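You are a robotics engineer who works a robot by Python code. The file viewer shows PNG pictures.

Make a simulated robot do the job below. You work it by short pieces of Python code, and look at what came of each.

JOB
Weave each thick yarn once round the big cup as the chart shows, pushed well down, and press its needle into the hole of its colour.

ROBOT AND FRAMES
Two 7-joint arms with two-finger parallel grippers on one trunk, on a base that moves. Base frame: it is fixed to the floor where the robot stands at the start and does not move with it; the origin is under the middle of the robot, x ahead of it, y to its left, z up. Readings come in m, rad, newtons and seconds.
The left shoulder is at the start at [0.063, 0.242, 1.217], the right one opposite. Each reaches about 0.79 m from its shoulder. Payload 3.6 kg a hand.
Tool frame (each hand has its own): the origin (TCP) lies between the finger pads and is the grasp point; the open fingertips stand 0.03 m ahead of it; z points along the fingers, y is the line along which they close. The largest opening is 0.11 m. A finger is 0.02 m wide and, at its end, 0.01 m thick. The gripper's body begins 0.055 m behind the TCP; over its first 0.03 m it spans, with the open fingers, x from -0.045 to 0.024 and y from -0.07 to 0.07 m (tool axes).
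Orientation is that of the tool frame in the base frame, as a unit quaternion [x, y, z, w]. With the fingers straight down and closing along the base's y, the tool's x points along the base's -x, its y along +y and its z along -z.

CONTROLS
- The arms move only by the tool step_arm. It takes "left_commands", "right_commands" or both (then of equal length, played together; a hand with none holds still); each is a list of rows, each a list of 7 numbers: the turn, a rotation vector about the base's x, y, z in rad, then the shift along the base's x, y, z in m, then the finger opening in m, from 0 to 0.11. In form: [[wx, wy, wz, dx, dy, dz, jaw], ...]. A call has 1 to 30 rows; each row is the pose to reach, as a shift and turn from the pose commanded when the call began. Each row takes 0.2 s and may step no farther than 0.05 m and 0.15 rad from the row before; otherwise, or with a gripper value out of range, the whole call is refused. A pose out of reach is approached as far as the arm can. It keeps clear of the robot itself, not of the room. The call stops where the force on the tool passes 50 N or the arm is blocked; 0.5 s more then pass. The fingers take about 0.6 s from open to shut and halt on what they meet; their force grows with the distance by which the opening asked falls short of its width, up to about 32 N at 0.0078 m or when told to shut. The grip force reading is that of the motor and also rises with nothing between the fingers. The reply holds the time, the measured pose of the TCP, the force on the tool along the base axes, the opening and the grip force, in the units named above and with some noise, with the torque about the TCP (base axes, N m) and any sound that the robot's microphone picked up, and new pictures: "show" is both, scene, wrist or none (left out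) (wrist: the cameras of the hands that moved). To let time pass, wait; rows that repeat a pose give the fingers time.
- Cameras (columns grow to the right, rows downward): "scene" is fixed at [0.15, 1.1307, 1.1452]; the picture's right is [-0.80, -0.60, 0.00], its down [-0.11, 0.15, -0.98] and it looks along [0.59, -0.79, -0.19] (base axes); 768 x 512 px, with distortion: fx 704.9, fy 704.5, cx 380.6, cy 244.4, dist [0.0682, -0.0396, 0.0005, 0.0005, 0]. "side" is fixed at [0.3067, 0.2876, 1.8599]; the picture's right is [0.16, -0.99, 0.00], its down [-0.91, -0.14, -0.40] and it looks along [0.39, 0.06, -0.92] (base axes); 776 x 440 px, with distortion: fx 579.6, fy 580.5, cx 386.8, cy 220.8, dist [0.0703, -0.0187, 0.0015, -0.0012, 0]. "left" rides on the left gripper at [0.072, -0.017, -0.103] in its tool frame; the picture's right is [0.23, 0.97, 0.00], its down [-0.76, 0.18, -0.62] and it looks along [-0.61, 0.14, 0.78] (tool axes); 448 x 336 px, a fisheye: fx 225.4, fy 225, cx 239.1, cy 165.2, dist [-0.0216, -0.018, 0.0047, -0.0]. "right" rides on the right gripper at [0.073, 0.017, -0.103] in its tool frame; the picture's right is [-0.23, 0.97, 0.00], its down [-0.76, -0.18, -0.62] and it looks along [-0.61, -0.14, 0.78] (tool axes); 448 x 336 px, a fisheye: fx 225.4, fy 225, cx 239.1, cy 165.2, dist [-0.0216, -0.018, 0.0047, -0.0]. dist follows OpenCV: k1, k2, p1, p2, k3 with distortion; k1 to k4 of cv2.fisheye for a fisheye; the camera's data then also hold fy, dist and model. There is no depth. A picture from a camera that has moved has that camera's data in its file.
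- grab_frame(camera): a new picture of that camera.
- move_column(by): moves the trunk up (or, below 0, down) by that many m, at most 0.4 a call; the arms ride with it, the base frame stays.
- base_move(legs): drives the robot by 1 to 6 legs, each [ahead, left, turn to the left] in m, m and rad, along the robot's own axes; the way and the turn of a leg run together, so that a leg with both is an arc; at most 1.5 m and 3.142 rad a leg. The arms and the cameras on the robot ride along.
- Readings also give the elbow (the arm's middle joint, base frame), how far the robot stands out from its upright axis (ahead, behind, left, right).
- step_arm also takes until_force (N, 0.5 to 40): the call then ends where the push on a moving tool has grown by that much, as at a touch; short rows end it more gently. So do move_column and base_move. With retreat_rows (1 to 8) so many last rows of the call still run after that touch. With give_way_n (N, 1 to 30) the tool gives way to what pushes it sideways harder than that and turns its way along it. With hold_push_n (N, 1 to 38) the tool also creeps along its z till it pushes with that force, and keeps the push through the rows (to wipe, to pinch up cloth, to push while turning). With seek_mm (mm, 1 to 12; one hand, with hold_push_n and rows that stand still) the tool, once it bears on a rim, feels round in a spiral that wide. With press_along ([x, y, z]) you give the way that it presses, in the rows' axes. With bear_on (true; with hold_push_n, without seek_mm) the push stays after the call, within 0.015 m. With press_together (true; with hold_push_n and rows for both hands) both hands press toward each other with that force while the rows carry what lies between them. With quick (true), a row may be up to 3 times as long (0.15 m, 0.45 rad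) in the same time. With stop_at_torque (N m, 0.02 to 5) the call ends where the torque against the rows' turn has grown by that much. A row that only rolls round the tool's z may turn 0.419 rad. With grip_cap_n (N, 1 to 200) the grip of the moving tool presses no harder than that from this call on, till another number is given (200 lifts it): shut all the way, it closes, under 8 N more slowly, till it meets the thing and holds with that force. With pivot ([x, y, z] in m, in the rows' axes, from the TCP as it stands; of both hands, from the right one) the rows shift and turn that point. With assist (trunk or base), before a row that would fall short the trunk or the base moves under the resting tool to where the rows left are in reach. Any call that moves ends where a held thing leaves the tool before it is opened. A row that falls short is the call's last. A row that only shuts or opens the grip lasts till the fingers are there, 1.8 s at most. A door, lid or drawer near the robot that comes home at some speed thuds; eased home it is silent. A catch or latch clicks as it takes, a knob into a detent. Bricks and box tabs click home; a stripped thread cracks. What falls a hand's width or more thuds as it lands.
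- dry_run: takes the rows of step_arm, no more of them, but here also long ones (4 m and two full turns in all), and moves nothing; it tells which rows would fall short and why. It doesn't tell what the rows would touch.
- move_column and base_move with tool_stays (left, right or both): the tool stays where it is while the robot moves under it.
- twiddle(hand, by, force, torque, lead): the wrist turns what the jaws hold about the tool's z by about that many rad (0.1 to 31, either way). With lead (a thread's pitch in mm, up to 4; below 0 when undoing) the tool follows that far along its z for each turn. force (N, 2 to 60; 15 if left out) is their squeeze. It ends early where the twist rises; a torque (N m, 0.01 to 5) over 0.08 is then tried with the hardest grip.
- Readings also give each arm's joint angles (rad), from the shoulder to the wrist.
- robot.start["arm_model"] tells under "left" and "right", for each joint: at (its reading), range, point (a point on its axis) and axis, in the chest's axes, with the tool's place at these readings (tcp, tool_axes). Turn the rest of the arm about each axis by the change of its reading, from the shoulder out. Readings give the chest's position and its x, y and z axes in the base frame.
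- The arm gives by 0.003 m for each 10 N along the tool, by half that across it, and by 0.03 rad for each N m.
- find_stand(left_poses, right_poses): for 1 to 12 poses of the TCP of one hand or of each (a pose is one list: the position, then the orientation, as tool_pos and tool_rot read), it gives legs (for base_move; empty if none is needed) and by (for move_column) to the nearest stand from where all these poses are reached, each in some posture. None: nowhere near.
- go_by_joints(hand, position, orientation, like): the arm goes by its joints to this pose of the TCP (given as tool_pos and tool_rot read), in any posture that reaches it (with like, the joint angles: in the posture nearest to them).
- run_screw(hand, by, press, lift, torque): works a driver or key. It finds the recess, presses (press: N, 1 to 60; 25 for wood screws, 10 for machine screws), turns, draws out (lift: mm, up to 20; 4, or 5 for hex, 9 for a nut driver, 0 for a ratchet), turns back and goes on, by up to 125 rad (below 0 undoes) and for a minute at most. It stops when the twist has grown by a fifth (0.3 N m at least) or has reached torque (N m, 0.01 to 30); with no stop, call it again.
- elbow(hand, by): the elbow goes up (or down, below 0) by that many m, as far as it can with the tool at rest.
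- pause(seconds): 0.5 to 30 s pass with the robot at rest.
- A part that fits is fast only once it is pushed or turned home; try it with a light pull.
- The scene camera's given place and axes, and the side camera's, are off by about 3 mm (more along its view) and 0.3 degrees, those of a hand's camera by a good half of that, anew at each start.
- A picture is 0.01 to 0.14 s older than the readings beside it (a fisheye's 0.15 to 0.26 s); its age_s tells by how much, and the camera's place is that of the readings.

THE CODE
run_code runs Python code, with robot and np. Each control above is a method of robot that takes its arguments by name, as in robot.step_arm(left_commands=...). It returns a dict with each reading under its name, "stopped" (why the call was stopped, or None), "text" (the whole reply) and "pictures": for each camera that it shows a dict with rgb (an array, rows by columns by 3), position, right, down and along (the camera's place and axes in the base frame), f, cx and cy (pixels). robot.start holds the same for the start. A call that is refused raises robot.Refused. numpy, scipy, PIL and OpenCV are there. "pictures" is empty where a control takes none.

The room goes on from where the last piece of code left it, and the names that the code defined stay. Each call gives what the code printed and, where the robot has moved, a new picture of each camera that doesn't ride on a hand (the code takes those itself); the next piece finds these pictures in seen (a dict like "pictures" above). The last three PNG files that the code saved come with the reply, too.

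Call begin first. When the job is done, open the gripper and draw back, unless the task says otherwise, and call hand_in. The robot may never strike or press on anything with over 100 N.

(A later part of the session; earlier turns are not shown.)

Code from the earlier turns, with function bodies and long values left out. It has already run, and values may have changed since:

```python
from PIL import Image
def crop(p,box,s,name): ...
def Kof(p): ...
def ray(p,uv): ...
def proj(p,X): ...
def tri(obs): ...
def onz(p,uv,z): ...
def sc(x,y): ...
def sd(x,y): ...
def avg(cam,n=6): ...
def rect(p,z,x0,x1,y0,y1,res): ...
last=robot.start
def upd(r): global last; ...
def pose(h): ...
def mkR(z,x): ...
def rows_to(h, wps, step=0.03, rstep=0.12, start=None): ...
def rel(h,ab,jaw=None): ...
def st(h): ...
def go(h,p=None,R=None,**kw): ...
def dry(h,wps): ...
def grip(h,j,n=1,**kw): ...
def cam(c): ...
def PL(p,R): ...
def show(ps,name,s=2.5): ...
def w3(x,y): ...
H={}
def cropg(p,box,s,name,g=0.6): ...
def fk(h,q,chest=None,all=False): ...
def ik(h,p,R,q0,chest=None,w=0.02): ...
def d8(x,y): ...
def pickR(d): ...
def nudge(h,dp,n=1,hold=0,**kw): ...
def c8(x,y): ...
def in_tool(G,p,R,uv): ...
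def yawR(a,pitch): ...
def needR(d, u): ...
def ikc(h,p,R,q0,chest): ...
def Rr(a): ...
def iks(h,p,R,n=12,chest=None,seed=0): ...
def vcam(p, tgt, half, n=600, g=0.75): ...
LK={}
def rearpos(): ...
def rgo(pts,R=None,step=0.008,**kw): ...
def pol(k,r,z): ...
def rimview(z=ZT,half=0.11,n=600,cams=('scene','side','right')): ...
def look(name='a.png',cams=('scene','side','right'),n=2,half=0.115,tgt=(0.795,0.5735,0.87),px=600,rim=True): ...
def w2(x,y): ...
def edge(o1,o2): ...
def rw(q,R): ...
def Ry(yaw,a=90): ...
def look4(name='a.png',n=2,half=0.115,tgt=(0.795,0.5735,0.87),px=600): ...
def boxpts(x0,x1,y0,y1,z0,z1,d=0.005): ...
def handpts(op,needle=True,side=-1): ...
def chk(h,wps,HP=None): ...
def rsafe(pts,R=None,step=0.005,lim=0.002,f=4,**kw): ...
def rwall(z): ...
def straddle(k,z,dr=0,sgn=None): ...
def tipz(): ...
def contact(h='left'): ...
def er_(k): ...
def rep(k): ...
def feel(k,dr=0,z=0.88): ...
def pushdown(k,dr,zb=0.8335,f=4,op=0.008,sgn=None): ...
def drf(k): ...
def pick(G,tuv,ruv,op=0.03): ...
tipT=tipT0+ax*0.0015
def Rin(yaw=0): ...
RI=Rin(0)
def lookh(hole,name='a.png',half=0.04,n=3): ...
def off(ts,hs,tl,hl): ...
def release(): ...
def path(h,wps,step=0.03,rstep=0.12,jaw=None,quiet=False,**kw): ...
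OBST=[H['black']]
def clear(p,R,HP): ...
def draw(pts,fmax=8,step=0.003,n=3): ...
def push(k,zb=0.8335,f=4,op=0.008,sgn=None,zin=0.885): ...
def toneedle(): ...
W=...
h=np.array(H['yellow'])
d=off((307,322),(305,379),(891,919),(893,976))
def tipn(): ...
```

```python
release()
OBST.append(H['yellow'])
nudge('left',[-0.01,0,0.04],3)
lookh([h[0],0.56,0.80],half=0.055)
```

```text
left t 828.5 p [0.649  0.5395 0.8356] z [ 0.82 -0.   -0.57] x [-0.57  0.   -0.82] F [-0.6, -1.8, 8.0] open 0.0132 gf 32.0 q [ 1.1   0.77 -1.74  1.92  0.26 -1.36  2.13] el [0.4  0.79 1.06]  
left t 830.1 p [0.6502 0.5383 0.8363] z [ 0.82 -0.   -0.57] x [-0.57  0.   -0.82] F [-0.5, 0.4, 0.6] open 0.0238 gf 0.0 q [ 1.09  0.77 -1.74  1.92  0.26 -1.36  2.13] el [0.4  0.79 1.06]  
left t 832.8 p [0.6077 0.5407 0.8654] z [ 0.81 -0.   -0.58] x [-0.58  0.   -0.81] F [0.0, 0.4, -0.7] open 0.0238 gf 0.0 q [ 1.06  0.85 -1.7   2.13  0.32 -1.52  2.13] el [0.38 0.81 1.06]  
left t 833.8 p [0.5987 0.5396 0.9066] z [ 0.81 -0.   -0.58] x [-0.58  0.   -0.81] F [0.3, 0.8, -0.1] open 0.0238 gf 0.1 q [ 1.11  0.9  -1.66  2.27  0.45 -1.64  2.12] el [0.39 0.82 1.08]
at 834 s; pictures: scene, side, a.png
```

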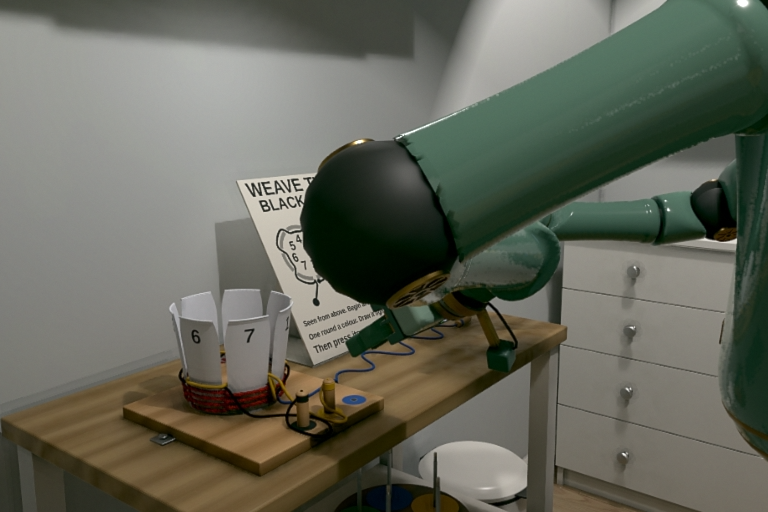

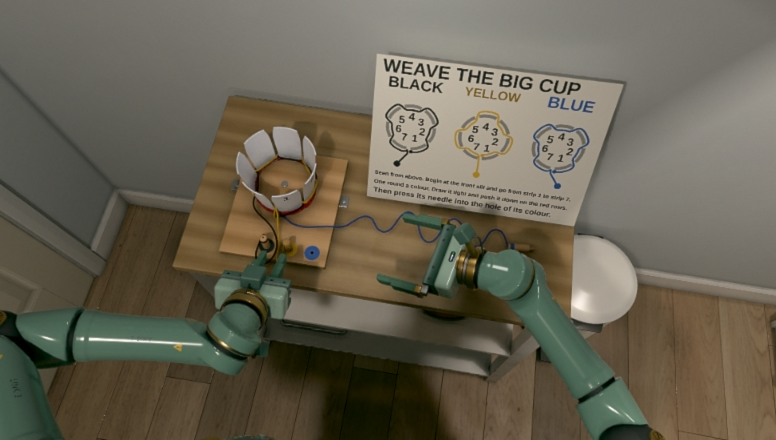

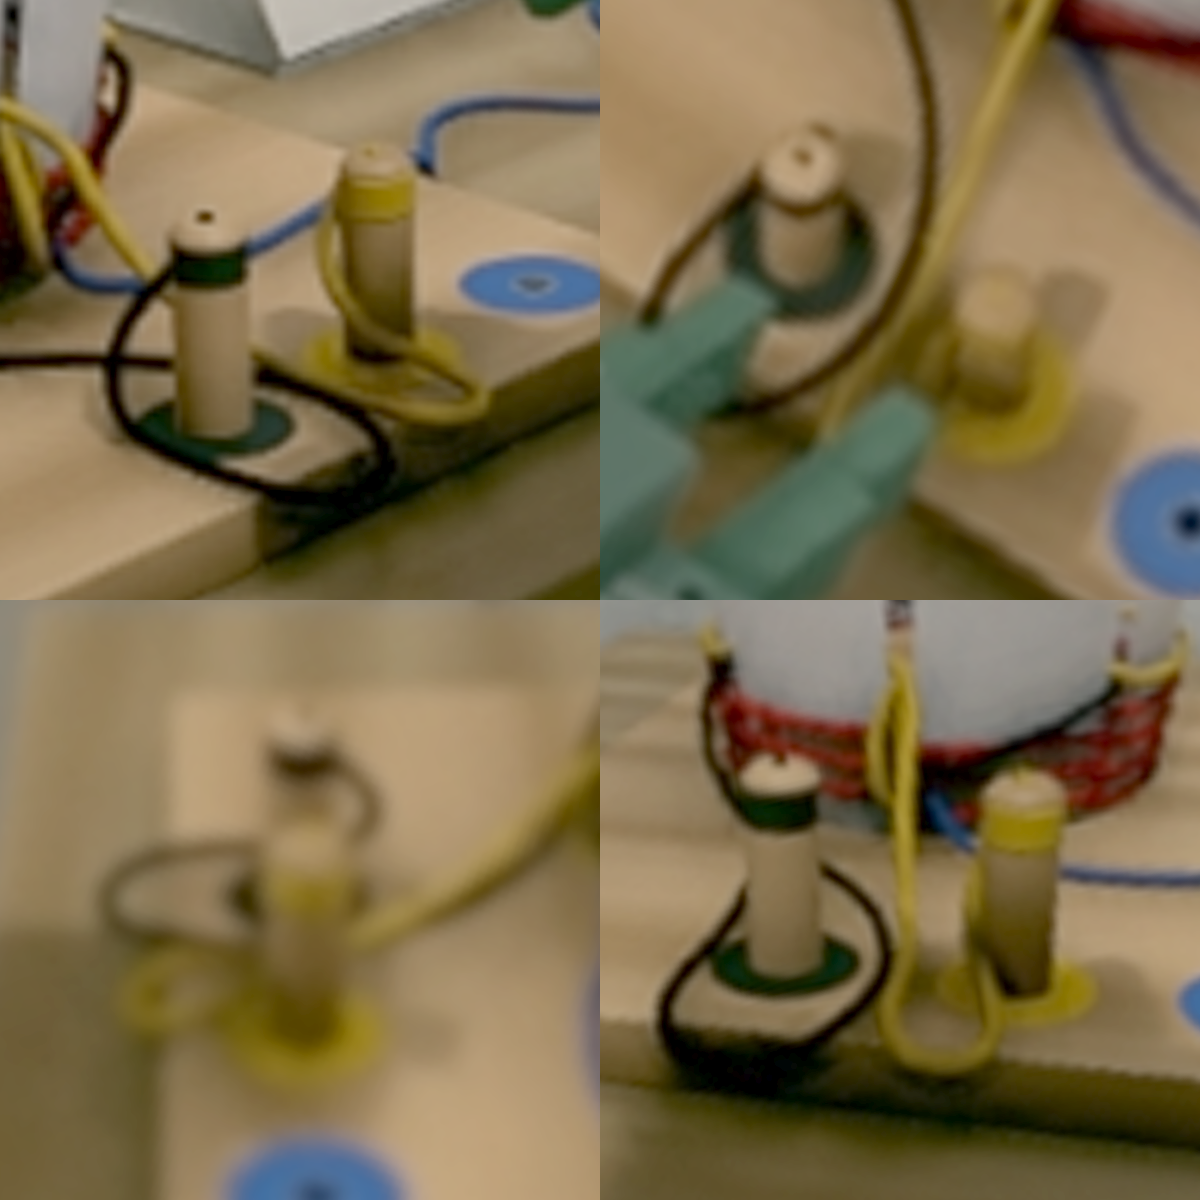

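```python
print(tri([(LK['scene'],(205,217)),(LK['left'],(180,162))]),tri([(LK['scene'],(371,152)),(LK['left'],(423,172))]))
go('right',[0.52,0.02,1.12],mkR([0.5,0.8,-0.3],[0,0,1]))
W=[([0.60,0.52,0.98],mkR([0.5,-0.1,-0.85],[-0.8,-0.5,-0.4])),([0.63,0.47,1.0],mkR([0,-0.2,-1],[-0.6,-1,0]))]
chk('left',W,handpts(0.04,False));dry('left',W)
```

```text
(array([0.6748, 0.5826, 0.8354]), [4.8, 4.7]) (array([0.674 , 0.5389, 0.836 ]), [7.5, 8.0])
right t 837.0 p [0.522  0.0198 1.1212] z [ 0.5   0.81 -0.31] x [0.17 0.26 0.95] F [0.0, 0.1, 0.4] open 0.1099 gf 0.0 q [ 0.56  2.01 -0.83  2.19  0.09  0.77 -2.2 ] el [ 0.18 -0.18  1.32]  
clearance cup,table,chart,wall,shelf [0.0695 0.1042 0.2354 0.2988 0.2025]
4 every row is in reach
at 837 s; pictures: scene, side
```

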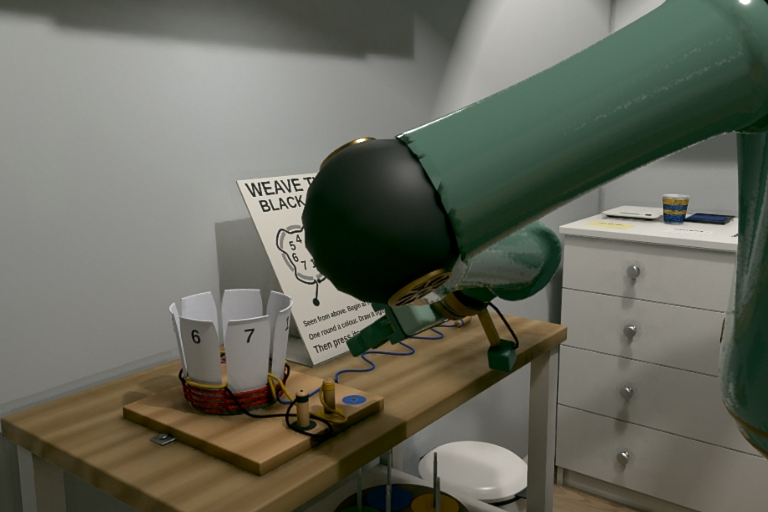

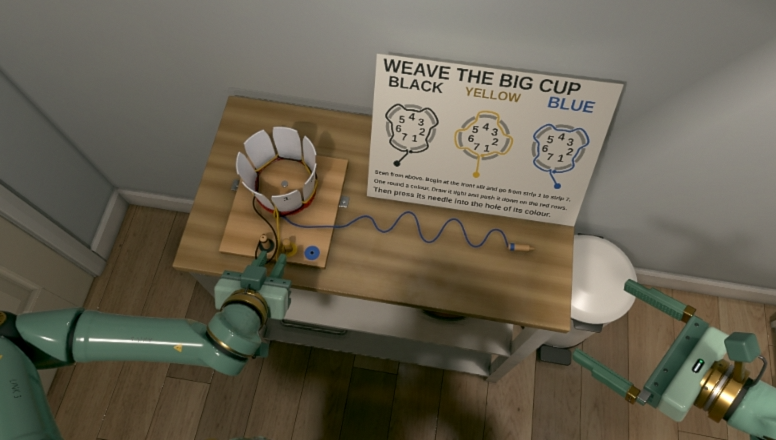

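```python
S2=avg('side',6);Image.fromarray(S2['rgb'][50:230,365:630]).resize((1590,1080),Image.LANCZOS).save('b.png')
path('left',W,step=0.02,rstep=0.1,jaw=0.04)
x,y,hd=last['robot x, y, heading']
r=upd(robot.base_move(legs=[[0.0,0.08-y,-hd],[0.19-x,0,0]]));print(r['stopped'],r['robot x, y, heading']);st('left');st('right')
W=[([0.68,0.2,1.0],mkR([0,-0.2,-1],[-0.6,-1,0])),([0.745,0.114,0.90],Ry(-88)),([0.745,0.114,0.85],Ry(-88))]
chk('left',W,handpts(0.04,False));dry('left',W)
```

```text
left t 840.5 p [0.6309 0.4691 0.9998] z [-0.   -0.19 -0.98] x [-0.52 -0.84  0.17] F [0.6, 0.7, 0.0] open 0.0398 gf 0.0 q [ 1.51  0.62 -1.38  1.73  2.09 -1.82  2.68] el [0.47 0.75 1.16]  
None [0.1912, 0.0834, -0.002]
left t 843.6 p [0.6821 0.2005 1.0006] z [ 0.   -0.19 -0.98] x [-0.53 -0.84  0.16] F [-0.3, -0.5, 1.1] open 0.0398 gf 0.0 q [ 1.51  0.62 -1.38  1.73  2.09 -1.82  2.68] el [0.52 0.48 1.16]  
right t 843.6 p [ 0.573  -0.2494  1.1217] z [ 0.51  0.81 -0.3 ] x [0.16 0.26 0.95] F [-0.3, -0.7, 0.3] open 0.1099 gf 0.0 q [ 0.56  2.   -0.83  2.19  0.08  0.77 -2.21] el [ 0.23 -0.45  1.31]  
clearance cup,table,chart,wall,shelf [0.2347 0.0397 0.0482 0.1975 0.2025]
4 every row is in reach
at 844 s; pictures: scene, side, b.png
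```

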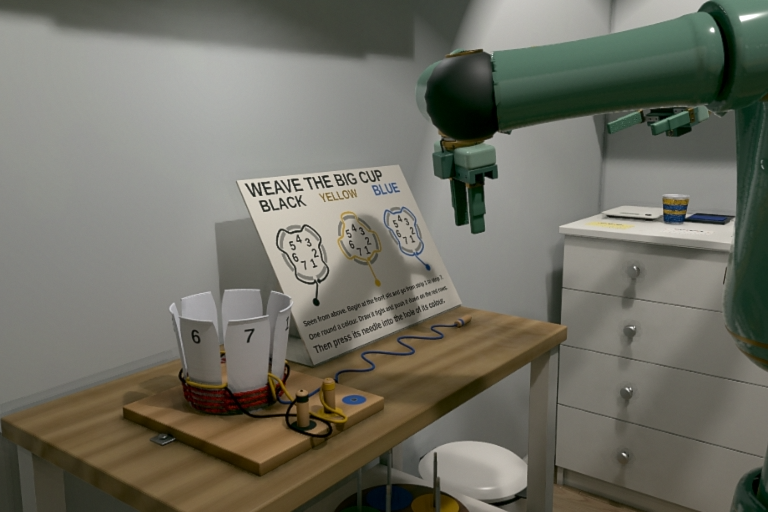

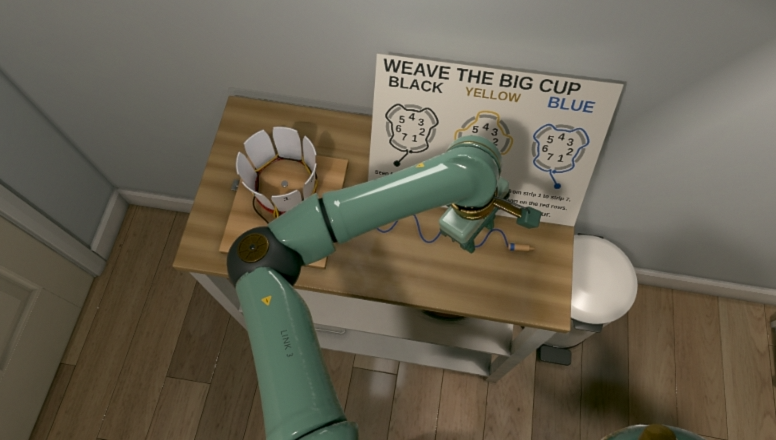

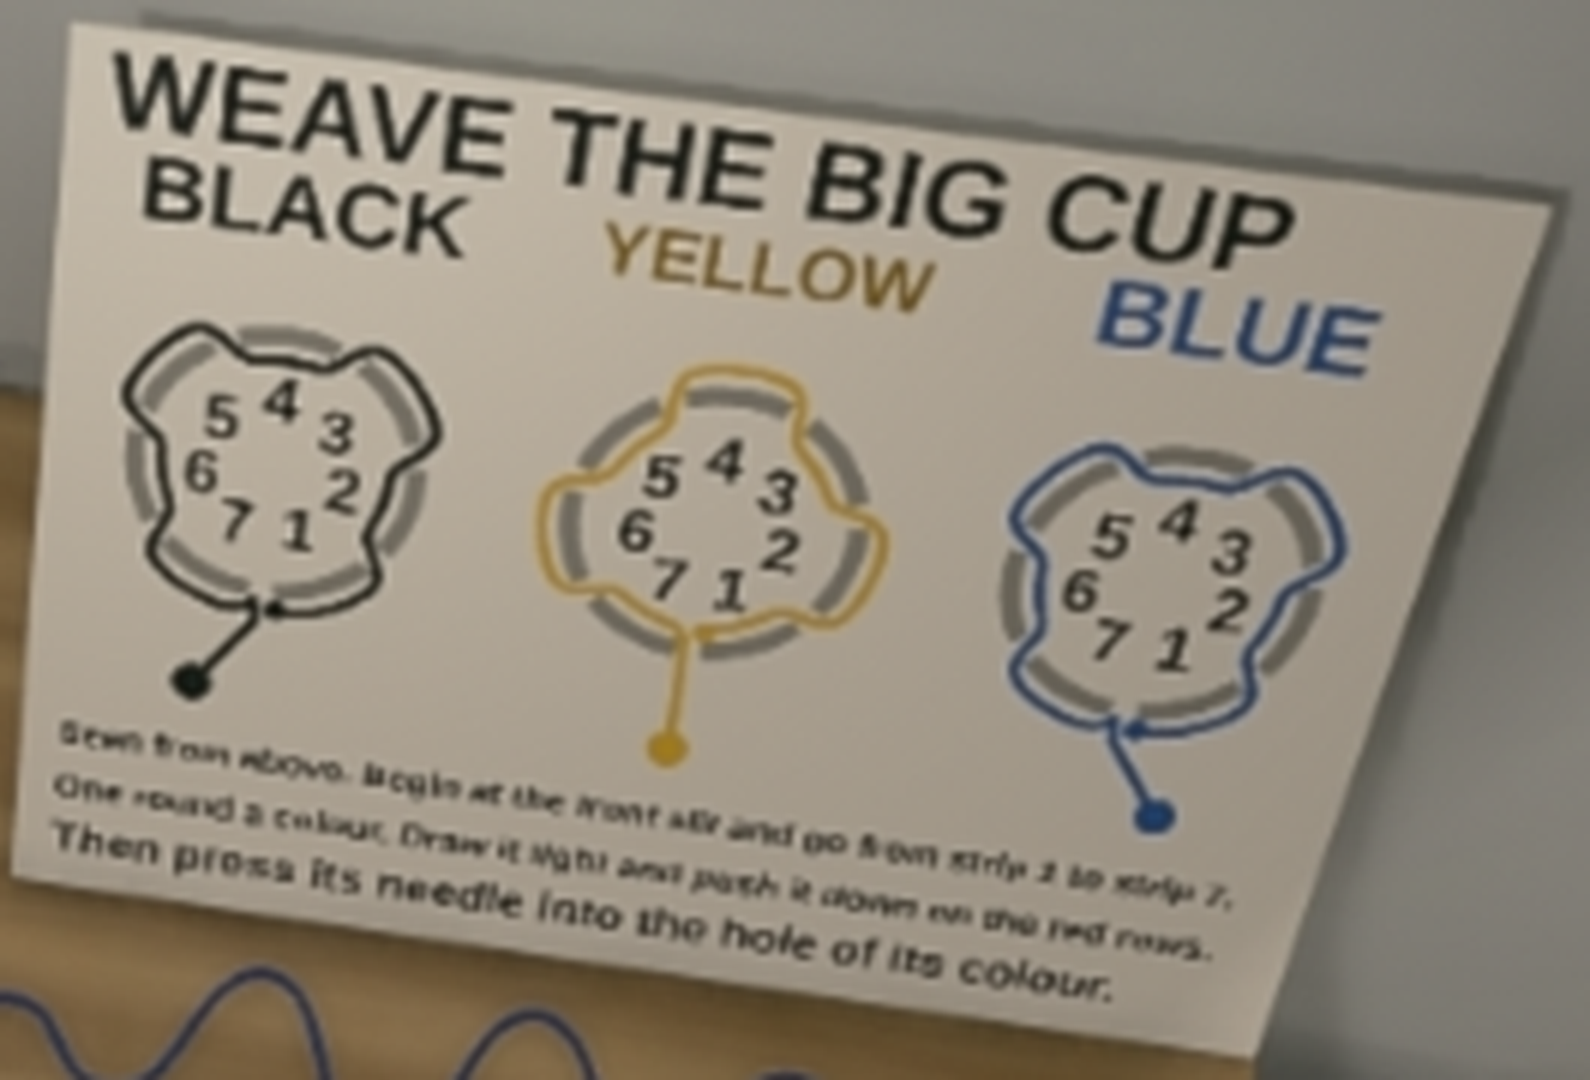

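```python
path('left',W,step=0.015,rstep=0.1,jaw=0.036,grip_cap_n=200)
N2=avg('left',3);show([N2],'a.png',3)
```

```text
left t 847.0 p [0.7482 0.1143 0.8494] z [ 0.02 -0.58 -0.82] x [ 0.03 -0.82  0.58] F [-0.4, -0.1, 0.4] open 0.0356 gf 0.1 q [ 1.13  0.34 -1.24  1.15  1.87 -1.24  2.54] el [0.52 0.4  1.05]
at 847 s; pictures: scene, side, a.png
```

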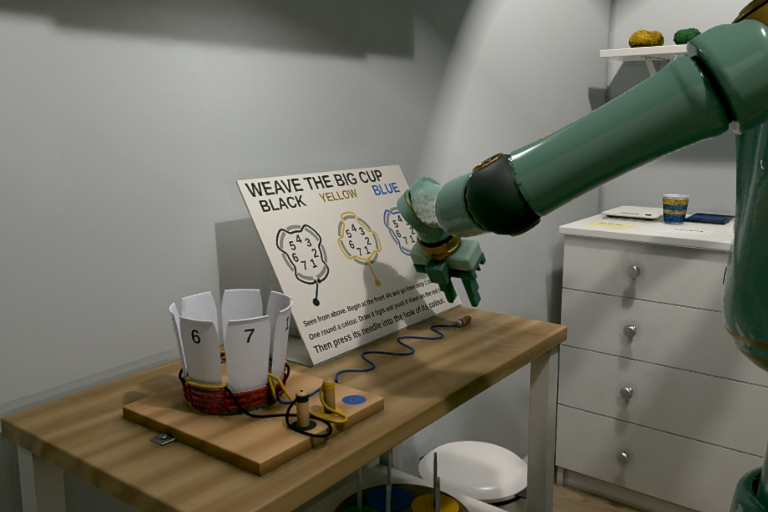

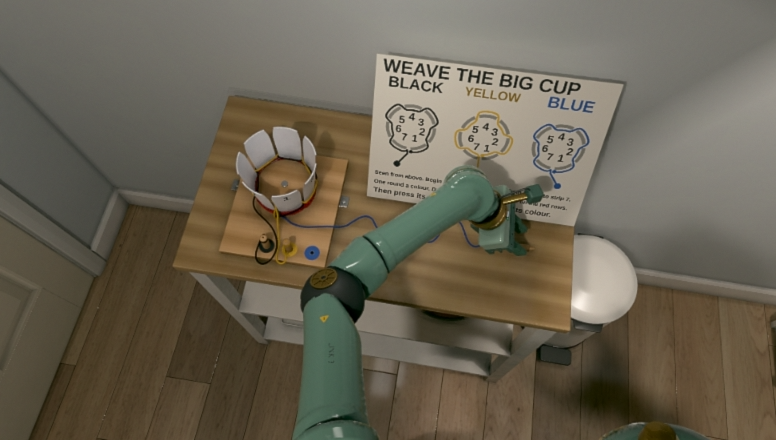

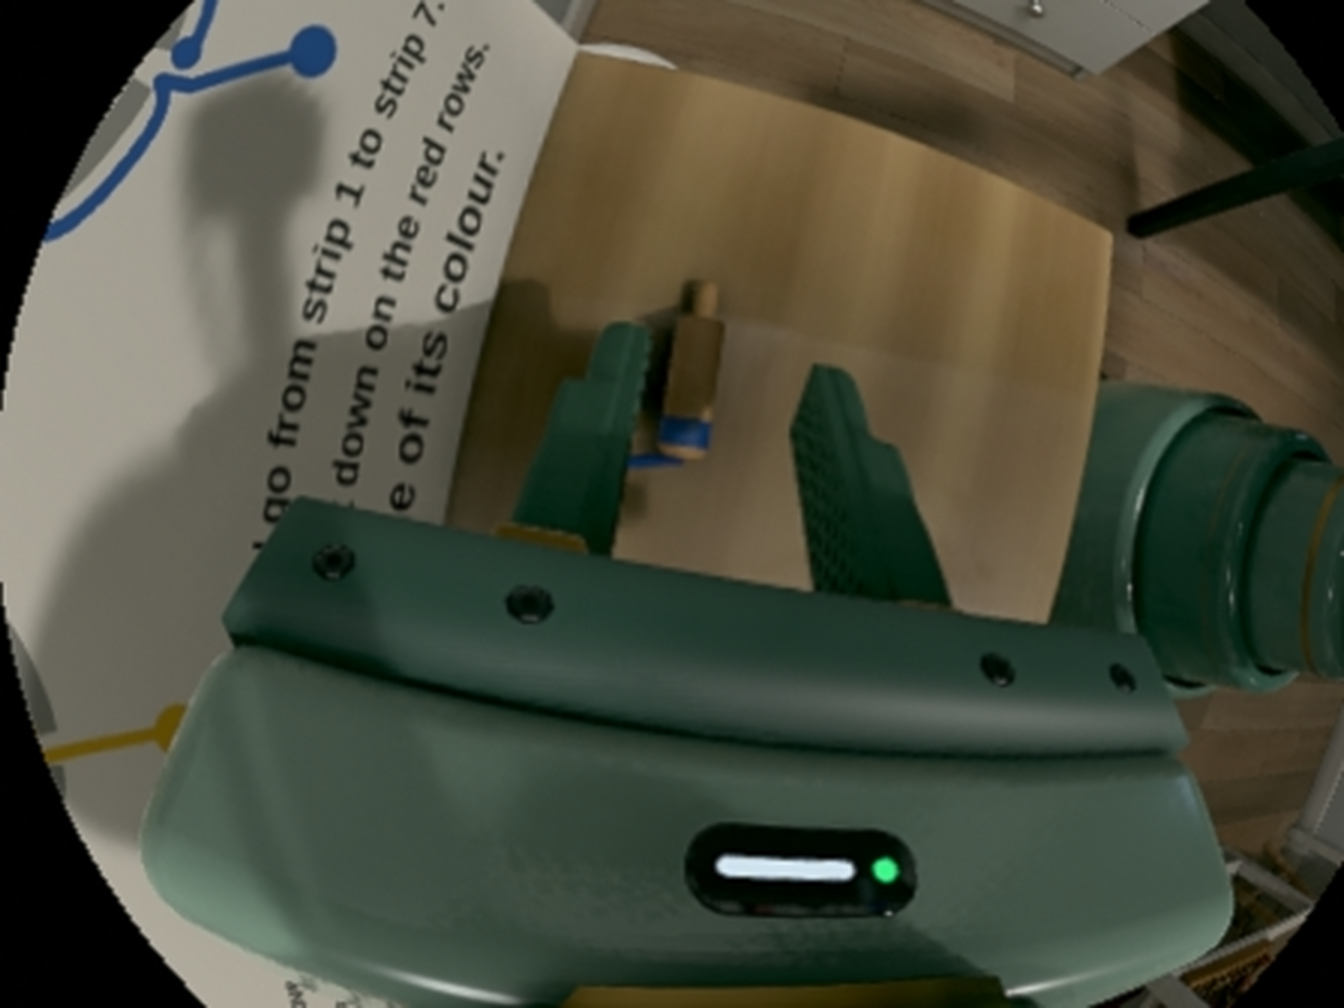

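```python
T=onz(N2,w3(705,283),0.7875);Rr_=onz(N2,w3(683,460),0.7875);print(T,Rr_)
R,d=pickR(T-Rr_);chk('left',[([Rr_[0],Rr_[1],0.812],R)],handpts(0.03,False))
ok=pick(N2,w3(705,283),w3(683,460));print(ok,rearpos())
show([avg('left',2)],'a.png',3)
```

```text
[0.7544 0.0649 0.7875] [0.7492 0.1154 0.7875]
clearance cup,table,chart,wall,shelf [0.2169 0.0017 0.0298 0.1941 0.383 ]
tip [0.7544 0.0649 0.7875] rear [0.7492 0.1154 0.7875] 0.05082615239307778
yaw -84.18396804163001
left t 851.0 p [0.7512 0.113  0.8099] z [ 0.06 -0.57 -0.82] x [ 0.08 -0.82  0.57] F [-2.0, 0.8, 1.1] open 0.0295 gf 0.0 q [ 1.08  0.3  -1.24  1.06  1.8  -1.14  2.5 ] el [0.51 0.39 1.04] STOP stopped in row 10 (left hand): the force on the tool changed by as much as was asked; the commanded pose now lies on the row's line, as far along as the tool got
left t 851.8 p [0.7508 0.1127 0.8101] z [ 0.06 -0.57 -0.82] x [ 0.08 -0.82  0.57] F [-0.3, 0.1, -0.2] open 0.0295 gf 0.0 q [ 1.08  0.3  -1.24  1.06  1.8  -1.14  2.51] el [0.51 0.39 1.04]  
left t 852.8 p [0.7517 0.1129 0.8109] z [ 0.06 -0.57 -0.82] x [ 0.08 -0.82  0.57] F [0.0, -0.4, -0.7] open 0.0126 gf 32.2 q [ 1.08  0.3  -1.24  1.06  1.8  -1.14  2.51] el [0.51 0.39 1.04]  
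left t 853.9 p [0.7508 0.1138 0.8286] z [ 0.06 -0.57 -0.82] x [ 0.08 -0.82  0.57] F [0.1, 0.5, -0.5] open 0.0126 gf 31.8 q [ 1.1   0.32 -1.24  1.12  1.8  -1.17  2.56] el [0.51 0.39 1.04]  
True [0.7506 0.1157 0.8053]
at 854 s; pictures: scene, side, a.png
```

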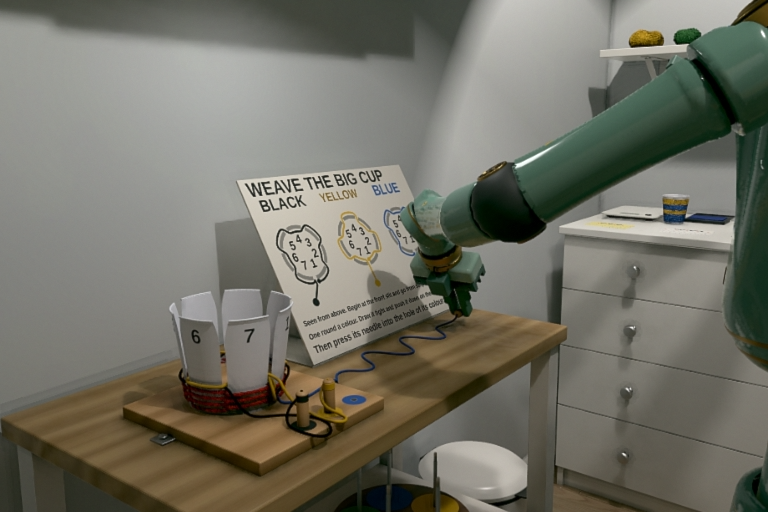

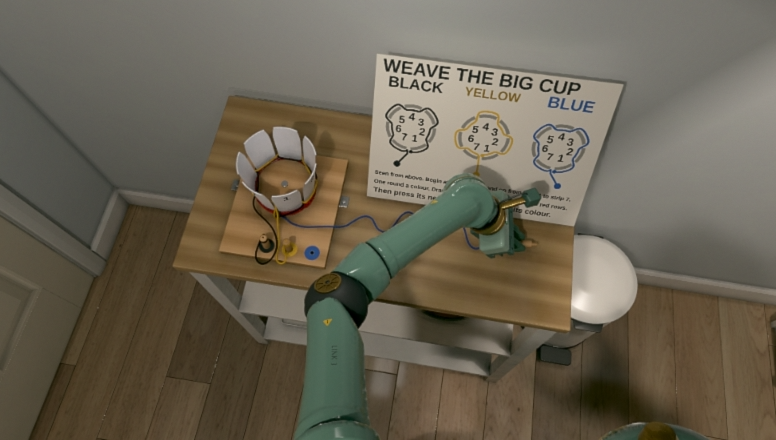

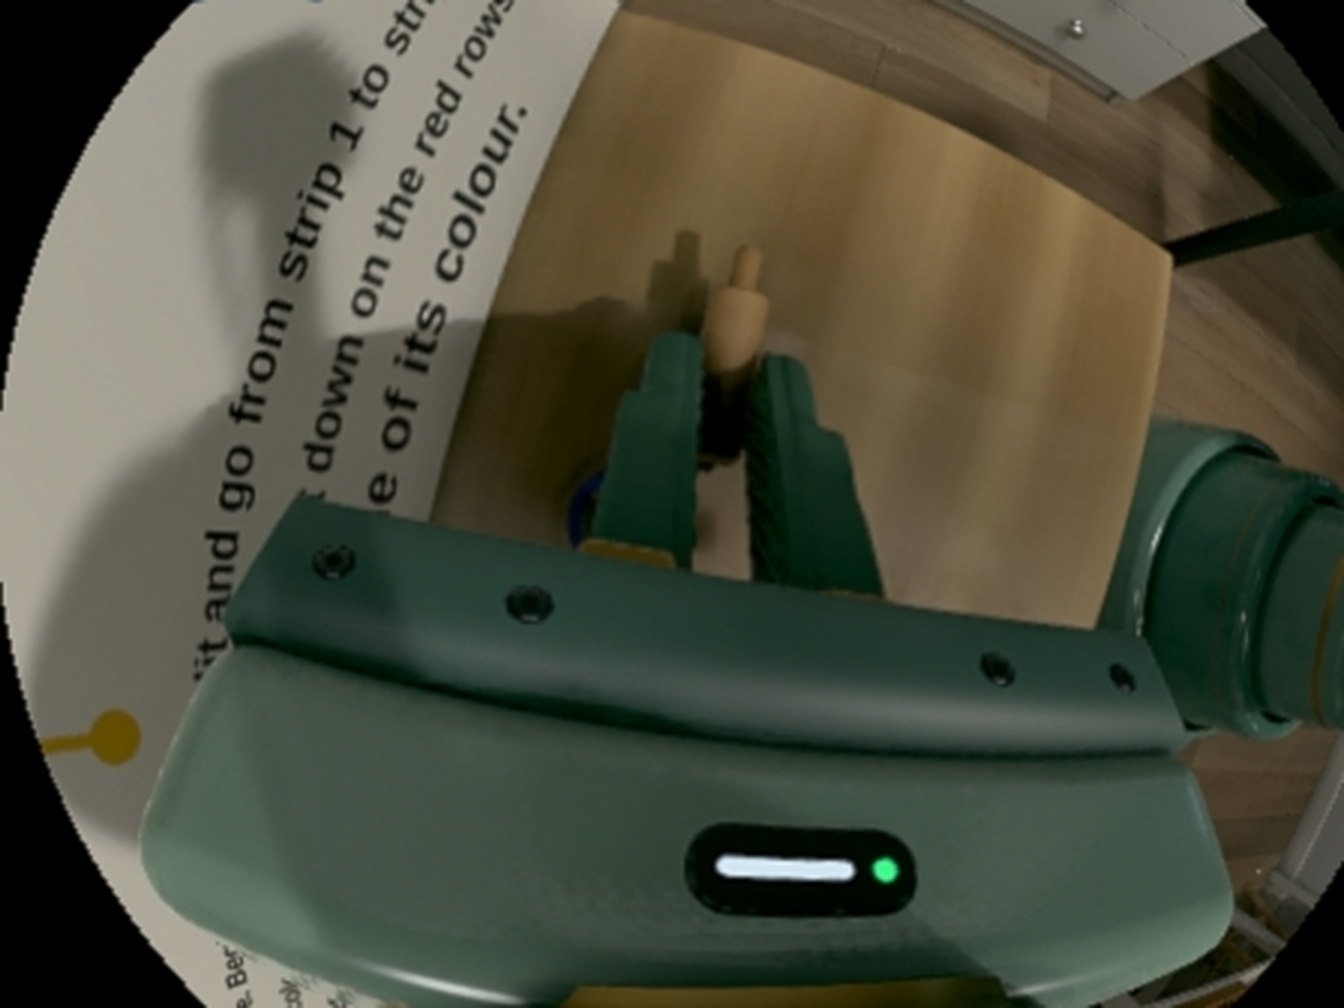

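```python
RW=Ry(-90)
pts=[[0.755,0.12,0.86],[0.785,0.17,0.90],[0.79,0.28,0.93]]
dry('left',[rw(q,RW) for q in pts])
rsafe(pts,step=0.008,f=5)
```

```text
4 every row is in reach
clearance cup,table,chart,wall,shelf [0.1584 0.0228 0.0382 0.152  0.2743]
left t 864.3 p [0.7914 0.2766 0.9518] z [ 0.01 -0.57 -0.82] x [ 0.   -0.82  0.57] F [0.5, 0.2, -0.8] open 0.0126 gf 31.7 q [ 1.29  0.6  -1.11  1.08  2.22 -1.63  2.41] el [0.52 0.47 1.11]  
rear [0.7915 0.2784 0.9285]
at 864 s; pictures: scene, side
```

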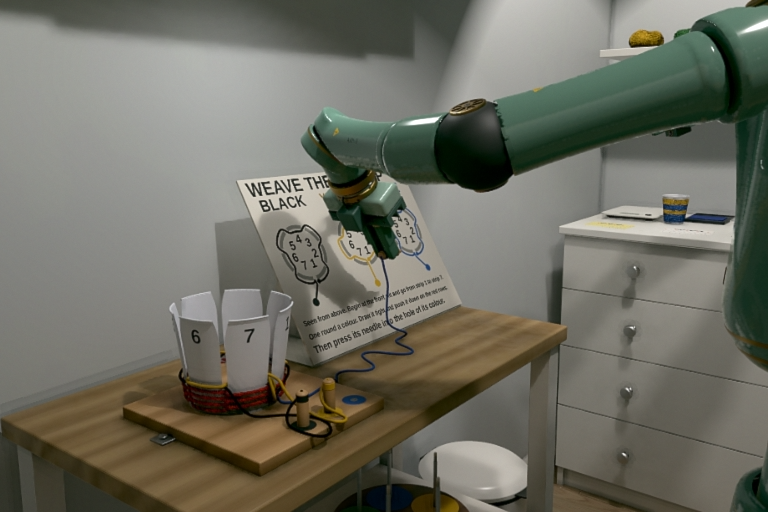

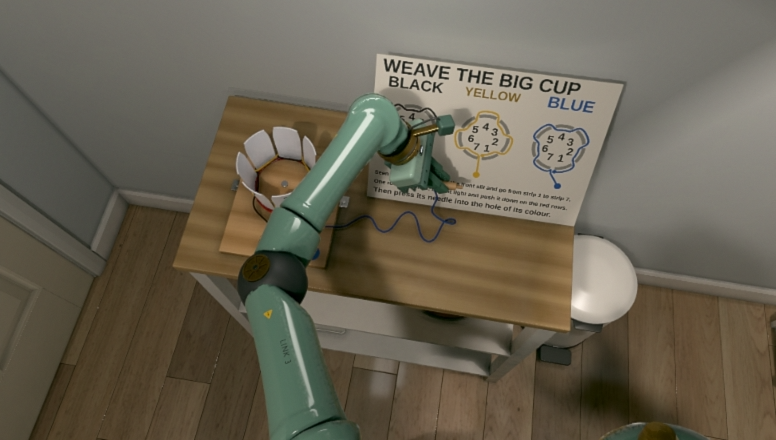

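```python
r=upd(robot.base_move(legs=[[0,0.15,0]],until_force=6));print(r['stopped'],r['robot x, y, heading']);st('left')
x,y,hd=last['robot x, y, heading']
r=upd(robot.base_move(legs=[[0.24-x,0.39-y,-hd]],tool_stays='left'));print(r['stopped'],r['robot x, y, heading'],r['chest position']);st('left');st('right');print(rearpos())
```

```text
None [0.195, 0.2283, -0.003]
left t 867.9 p [0.7919 0.4248 0.9523] z [-0.   -0.58 -0.82] x [-0.   -0.82  0.58] F [0.0, 0.3, -0.6] open 0.0126 gf 32.1 q [ 1.29  0.59 -1.11  1.07  2.24 -1.64  2.41] el [0.51 0.62 1.11]  
None [0.2402, 0.3797, 0.004] [0.2847, 0.386, 1.2097]
left t 871.8 p [0.7939 0.4189 0.953 ] z [-0.   -0.58 -0.82] x [-0.   -0.82  0.58] F [0.1, 0.9, 0.3] open 0.0126 gf 31.8 q [ 1.29  0.41 -1.22  1.33  1.99 -1.42  2.75] el [0.58 0.72 1.1 ]  
right t 871.8 p [0.6191 0.0558 1.1202] z [ 0.51  0.81 -0.3 ] x [0.16 0.26 0.95] F [0.0, 0.0, -1.1] open 0.1099 gf 0.0 q [ 0.56  2.   -0.83  2.19  0.08  0.77 -2.21] el [ 0.27 -0.15  1.32]  
[0.7939 0.4206 0.9297]
at 872 s; pictures: scene, side
```

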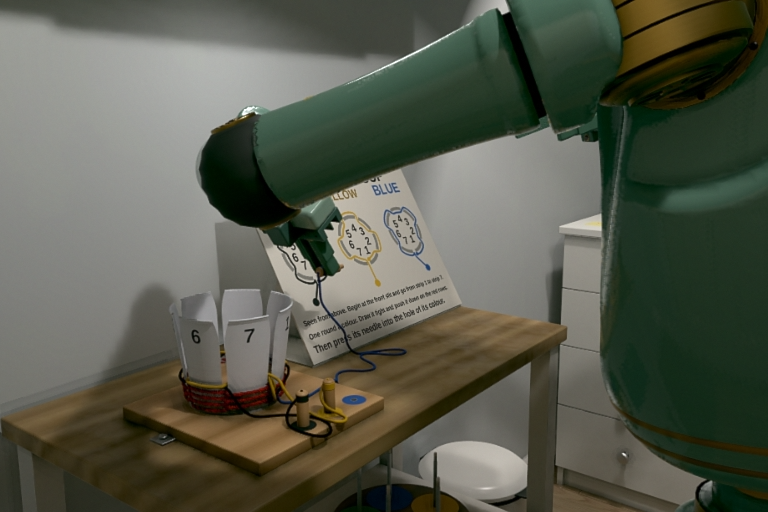

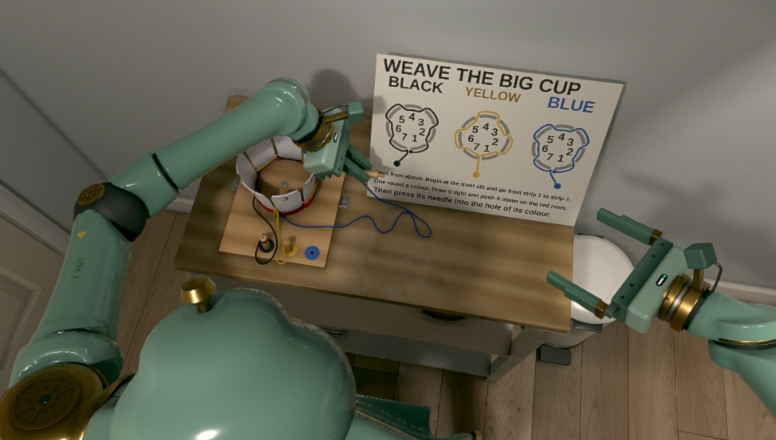

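```python
RW=Ry(-90)
rsafe([[0.765,0.47,0.93],pol(1.02,0.10,0.93)],step=0.006)
go('right',[0.69,0.30,0.99],mkR([0.42,0.85,-0.25],[0,0,1]))
rsafe([pol(1,0.085,0.926),pol(1,0.05,0.926),pol(1,0.02,0.926)],step=0.004)
look('a.png',rim=True)
```

```text
clearance cup,table,chart,wall,shelf [0.0247 0.128  0.0788 0.1502 0.2743]
left t 876.4 p [0.7356 0.4937 0.9515] z [-0.   -0.57 -0.82] x [ 0.   -0.82  0.57] F [-0.5, -0.5, 0.2] open 0.0126 gf 31.9 q [ 1.21  0.71 -1.2   1.68  2.01 -1.4   2.79] el [0.54 0.81 1.1 ]  
rear [0.7355 0.4956 0.9282]
right t 879.2 p [0.6914 0.2996 0.9917] z [ 0.43  0.87 -0.26] x [0.12 0.23 0.97] F [0.1, 0.4, -0.1] open 0.1099 gf 0.0 q [ 0.68  0.92 -0.94  2.1  -1.87  0.41 -0.52] el [ 0.43 -0.09  1.04]  
clearance cup,table,chart,wall,shelf [0.006  0.124  0.1321 0.155  0.2761]
left t 883.8 p [0.7874 0.5557 0.9482] z [ 0.   -0.57 -0.82] x [-0.01 -0.82  0.57] F [-0.6, 0.0, 0.6] open 0.0126 gf 32.4 q [ 1.23  0.71 -1.15  1.41  2.16 -1.5   2.56] el [0.54 0.81 1.11]  
rear [0.7875 0.5575 0.9249]
at 884 s; pictures: scene, side, a.png
```

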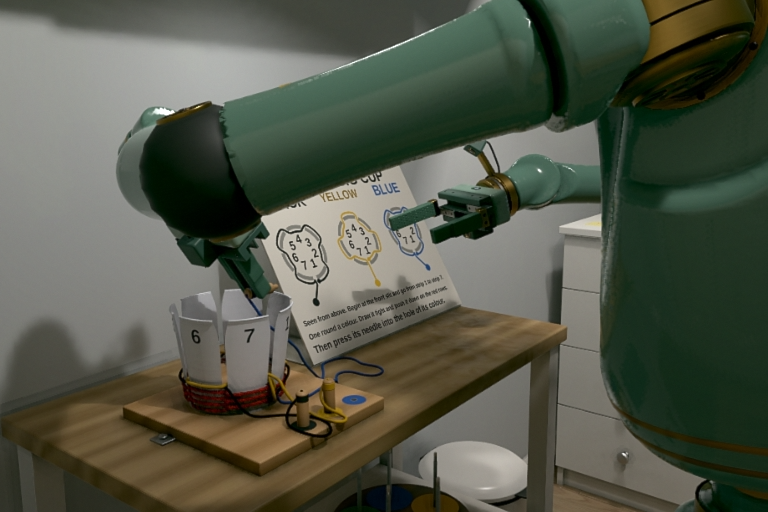

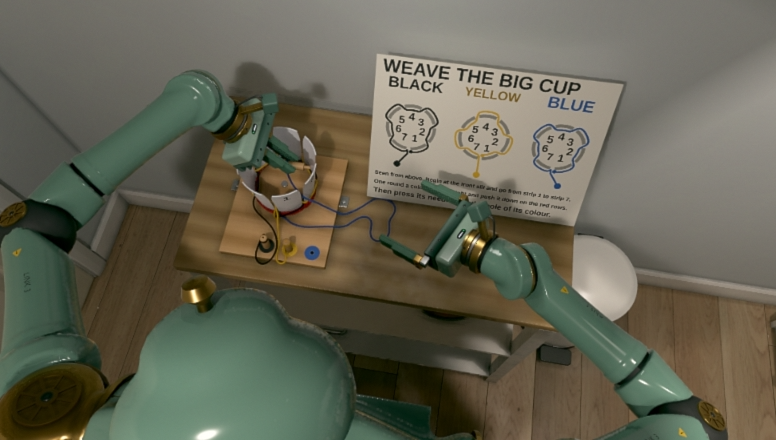

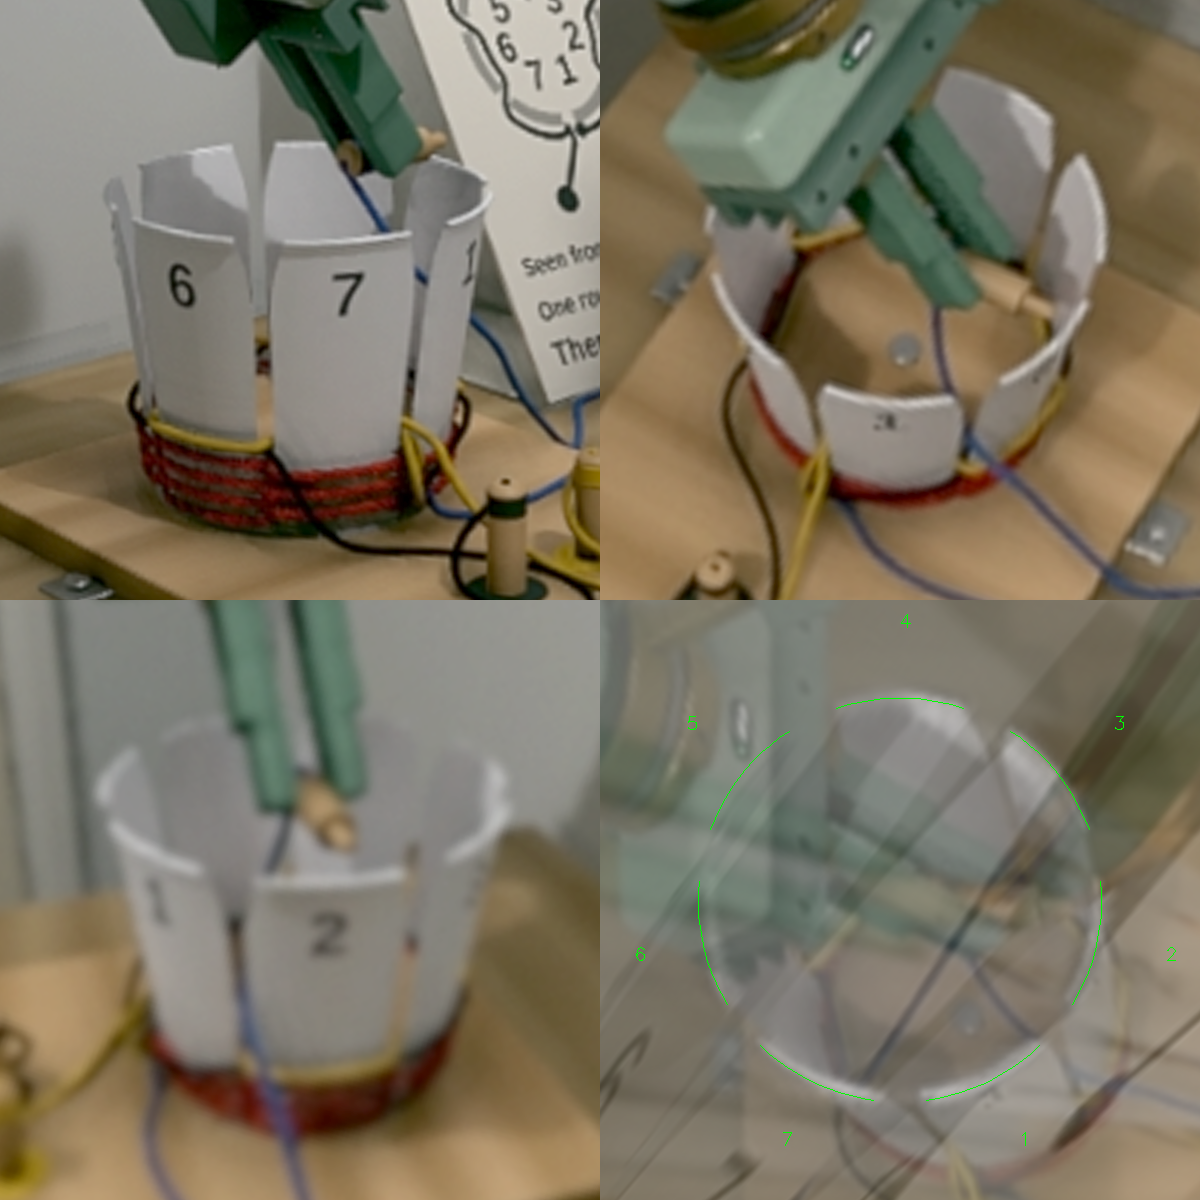

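```python
RW=Ry(-90)
ok=rsafe([[0.825,0.595,0.925],pol(2.1,0.035,0.925),pol(2.05,0.074,0.925),pol(2.08,0.092,0.923),pol(2.15,0.10,0.90)],step=0.004)
look('a.png',rim=False)
```

```text
clearance cup,table,chart,wall,shelf [0.005  0.098  0.0444 0.1074 0.2791]
left t 895.0 p [0.8348 0.4789 0.9251] z [ 0.   -0.57 -0.82] x [-0.   -0.82  0.57] F [1.1, 0.1, -0.5] open 0.0126 gf 31.8 q [ 1.28  0.41 -1.18  1.07  2.08 -1.47  2.49] el [0.58 0.72 1.1 ]  
rear [0.8348 0.4807 0.9018]
at 895 s; pictures: scene, side, a.png
```

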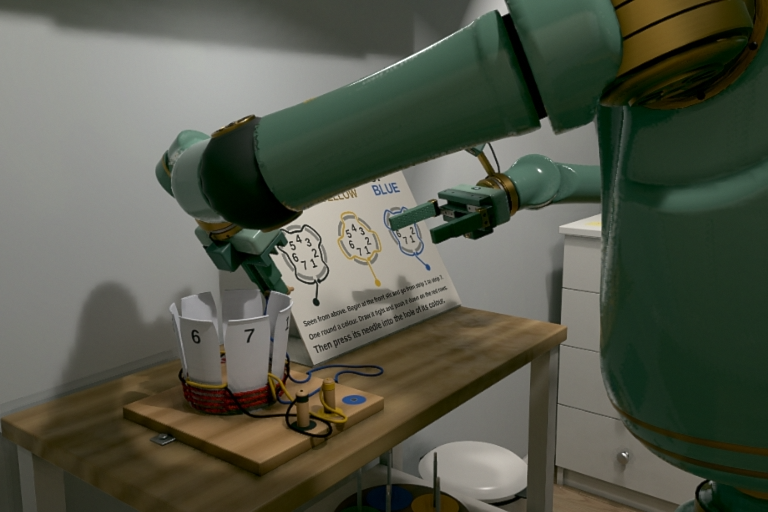

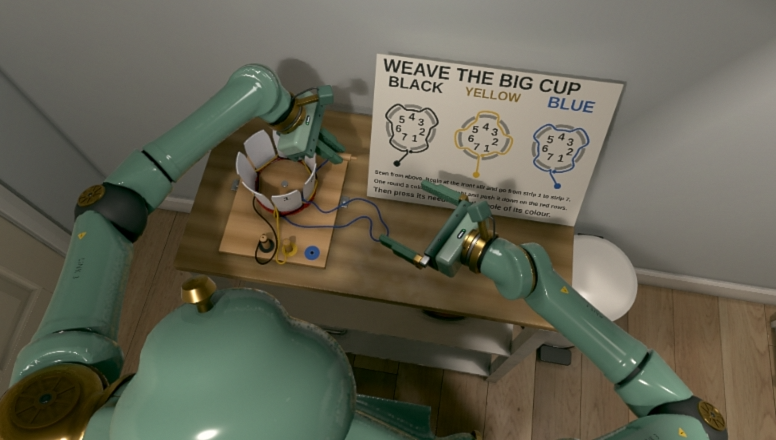

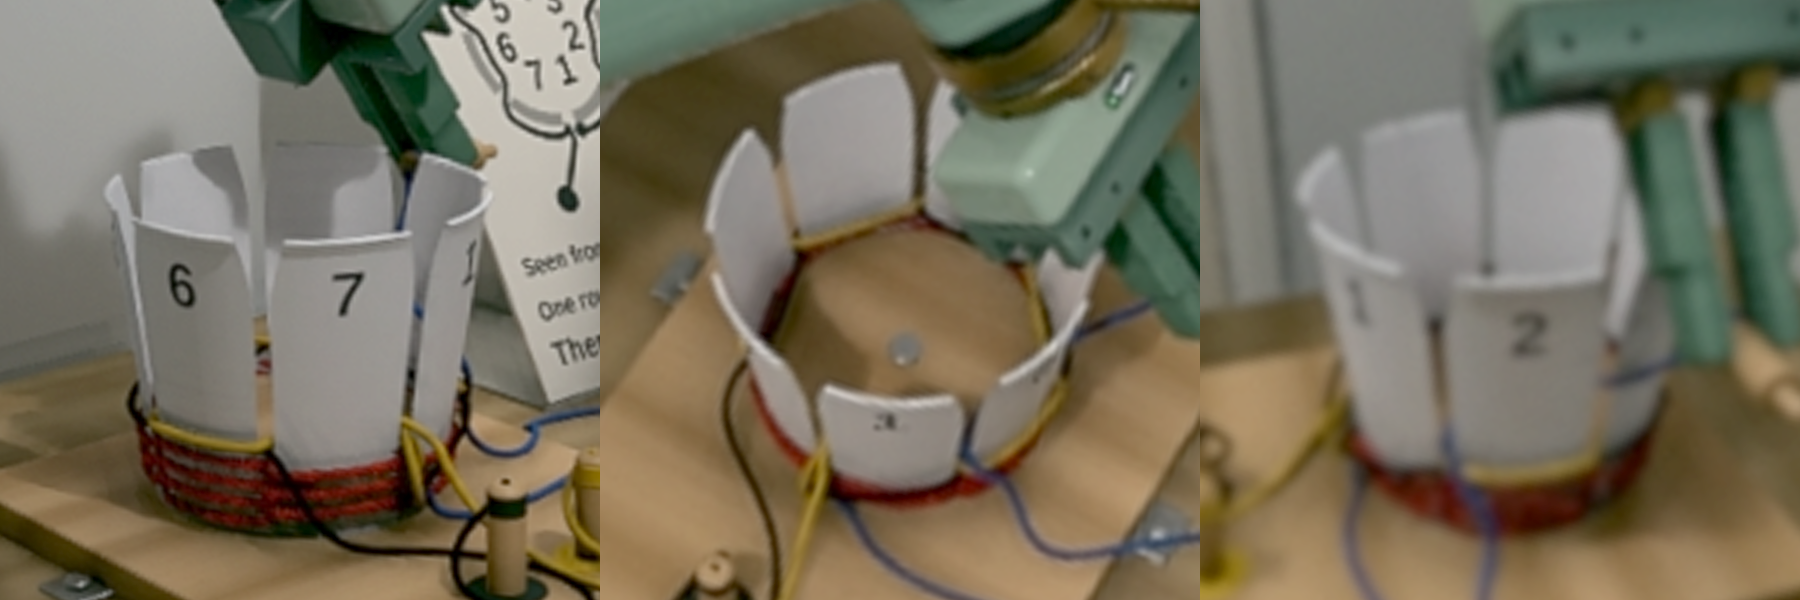

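```python
R80=Ry(-80);R75=Ry(-75)
pts=[(pol(2.5,0.105,0.893),R80),(pol(2.9,0.108,0.893),R80),(pol(3.35,0.118,0.895),R75)]
dry('left',[rw(*q) for q in pts])
ok=rsafe(pts,step=0.004,f=5)
RW=R75
look('a.png',rim=False)
```

```text
3 every row is in reach
clearance cup,table,chart,wall,shelf [0.0065 0.091  0.0284 0.0306 0.3036]
left t 902.0 p [0.9172 0.5556 0.919 ] z [ 0.15 -0.56 -0.81] x [ 0.21 -0.79  0.58] F [0.1, 0.1, 0.8] open 0.0126 gf 32.0 q [ 1.39  0.22 -1.07  0.37  2.1  -1.49  2.23] el [0.6  0.67 1.13]  
rear [0.9167 0.5572 0.8957]
at 902 s; pictures: scene, side, a.png
```

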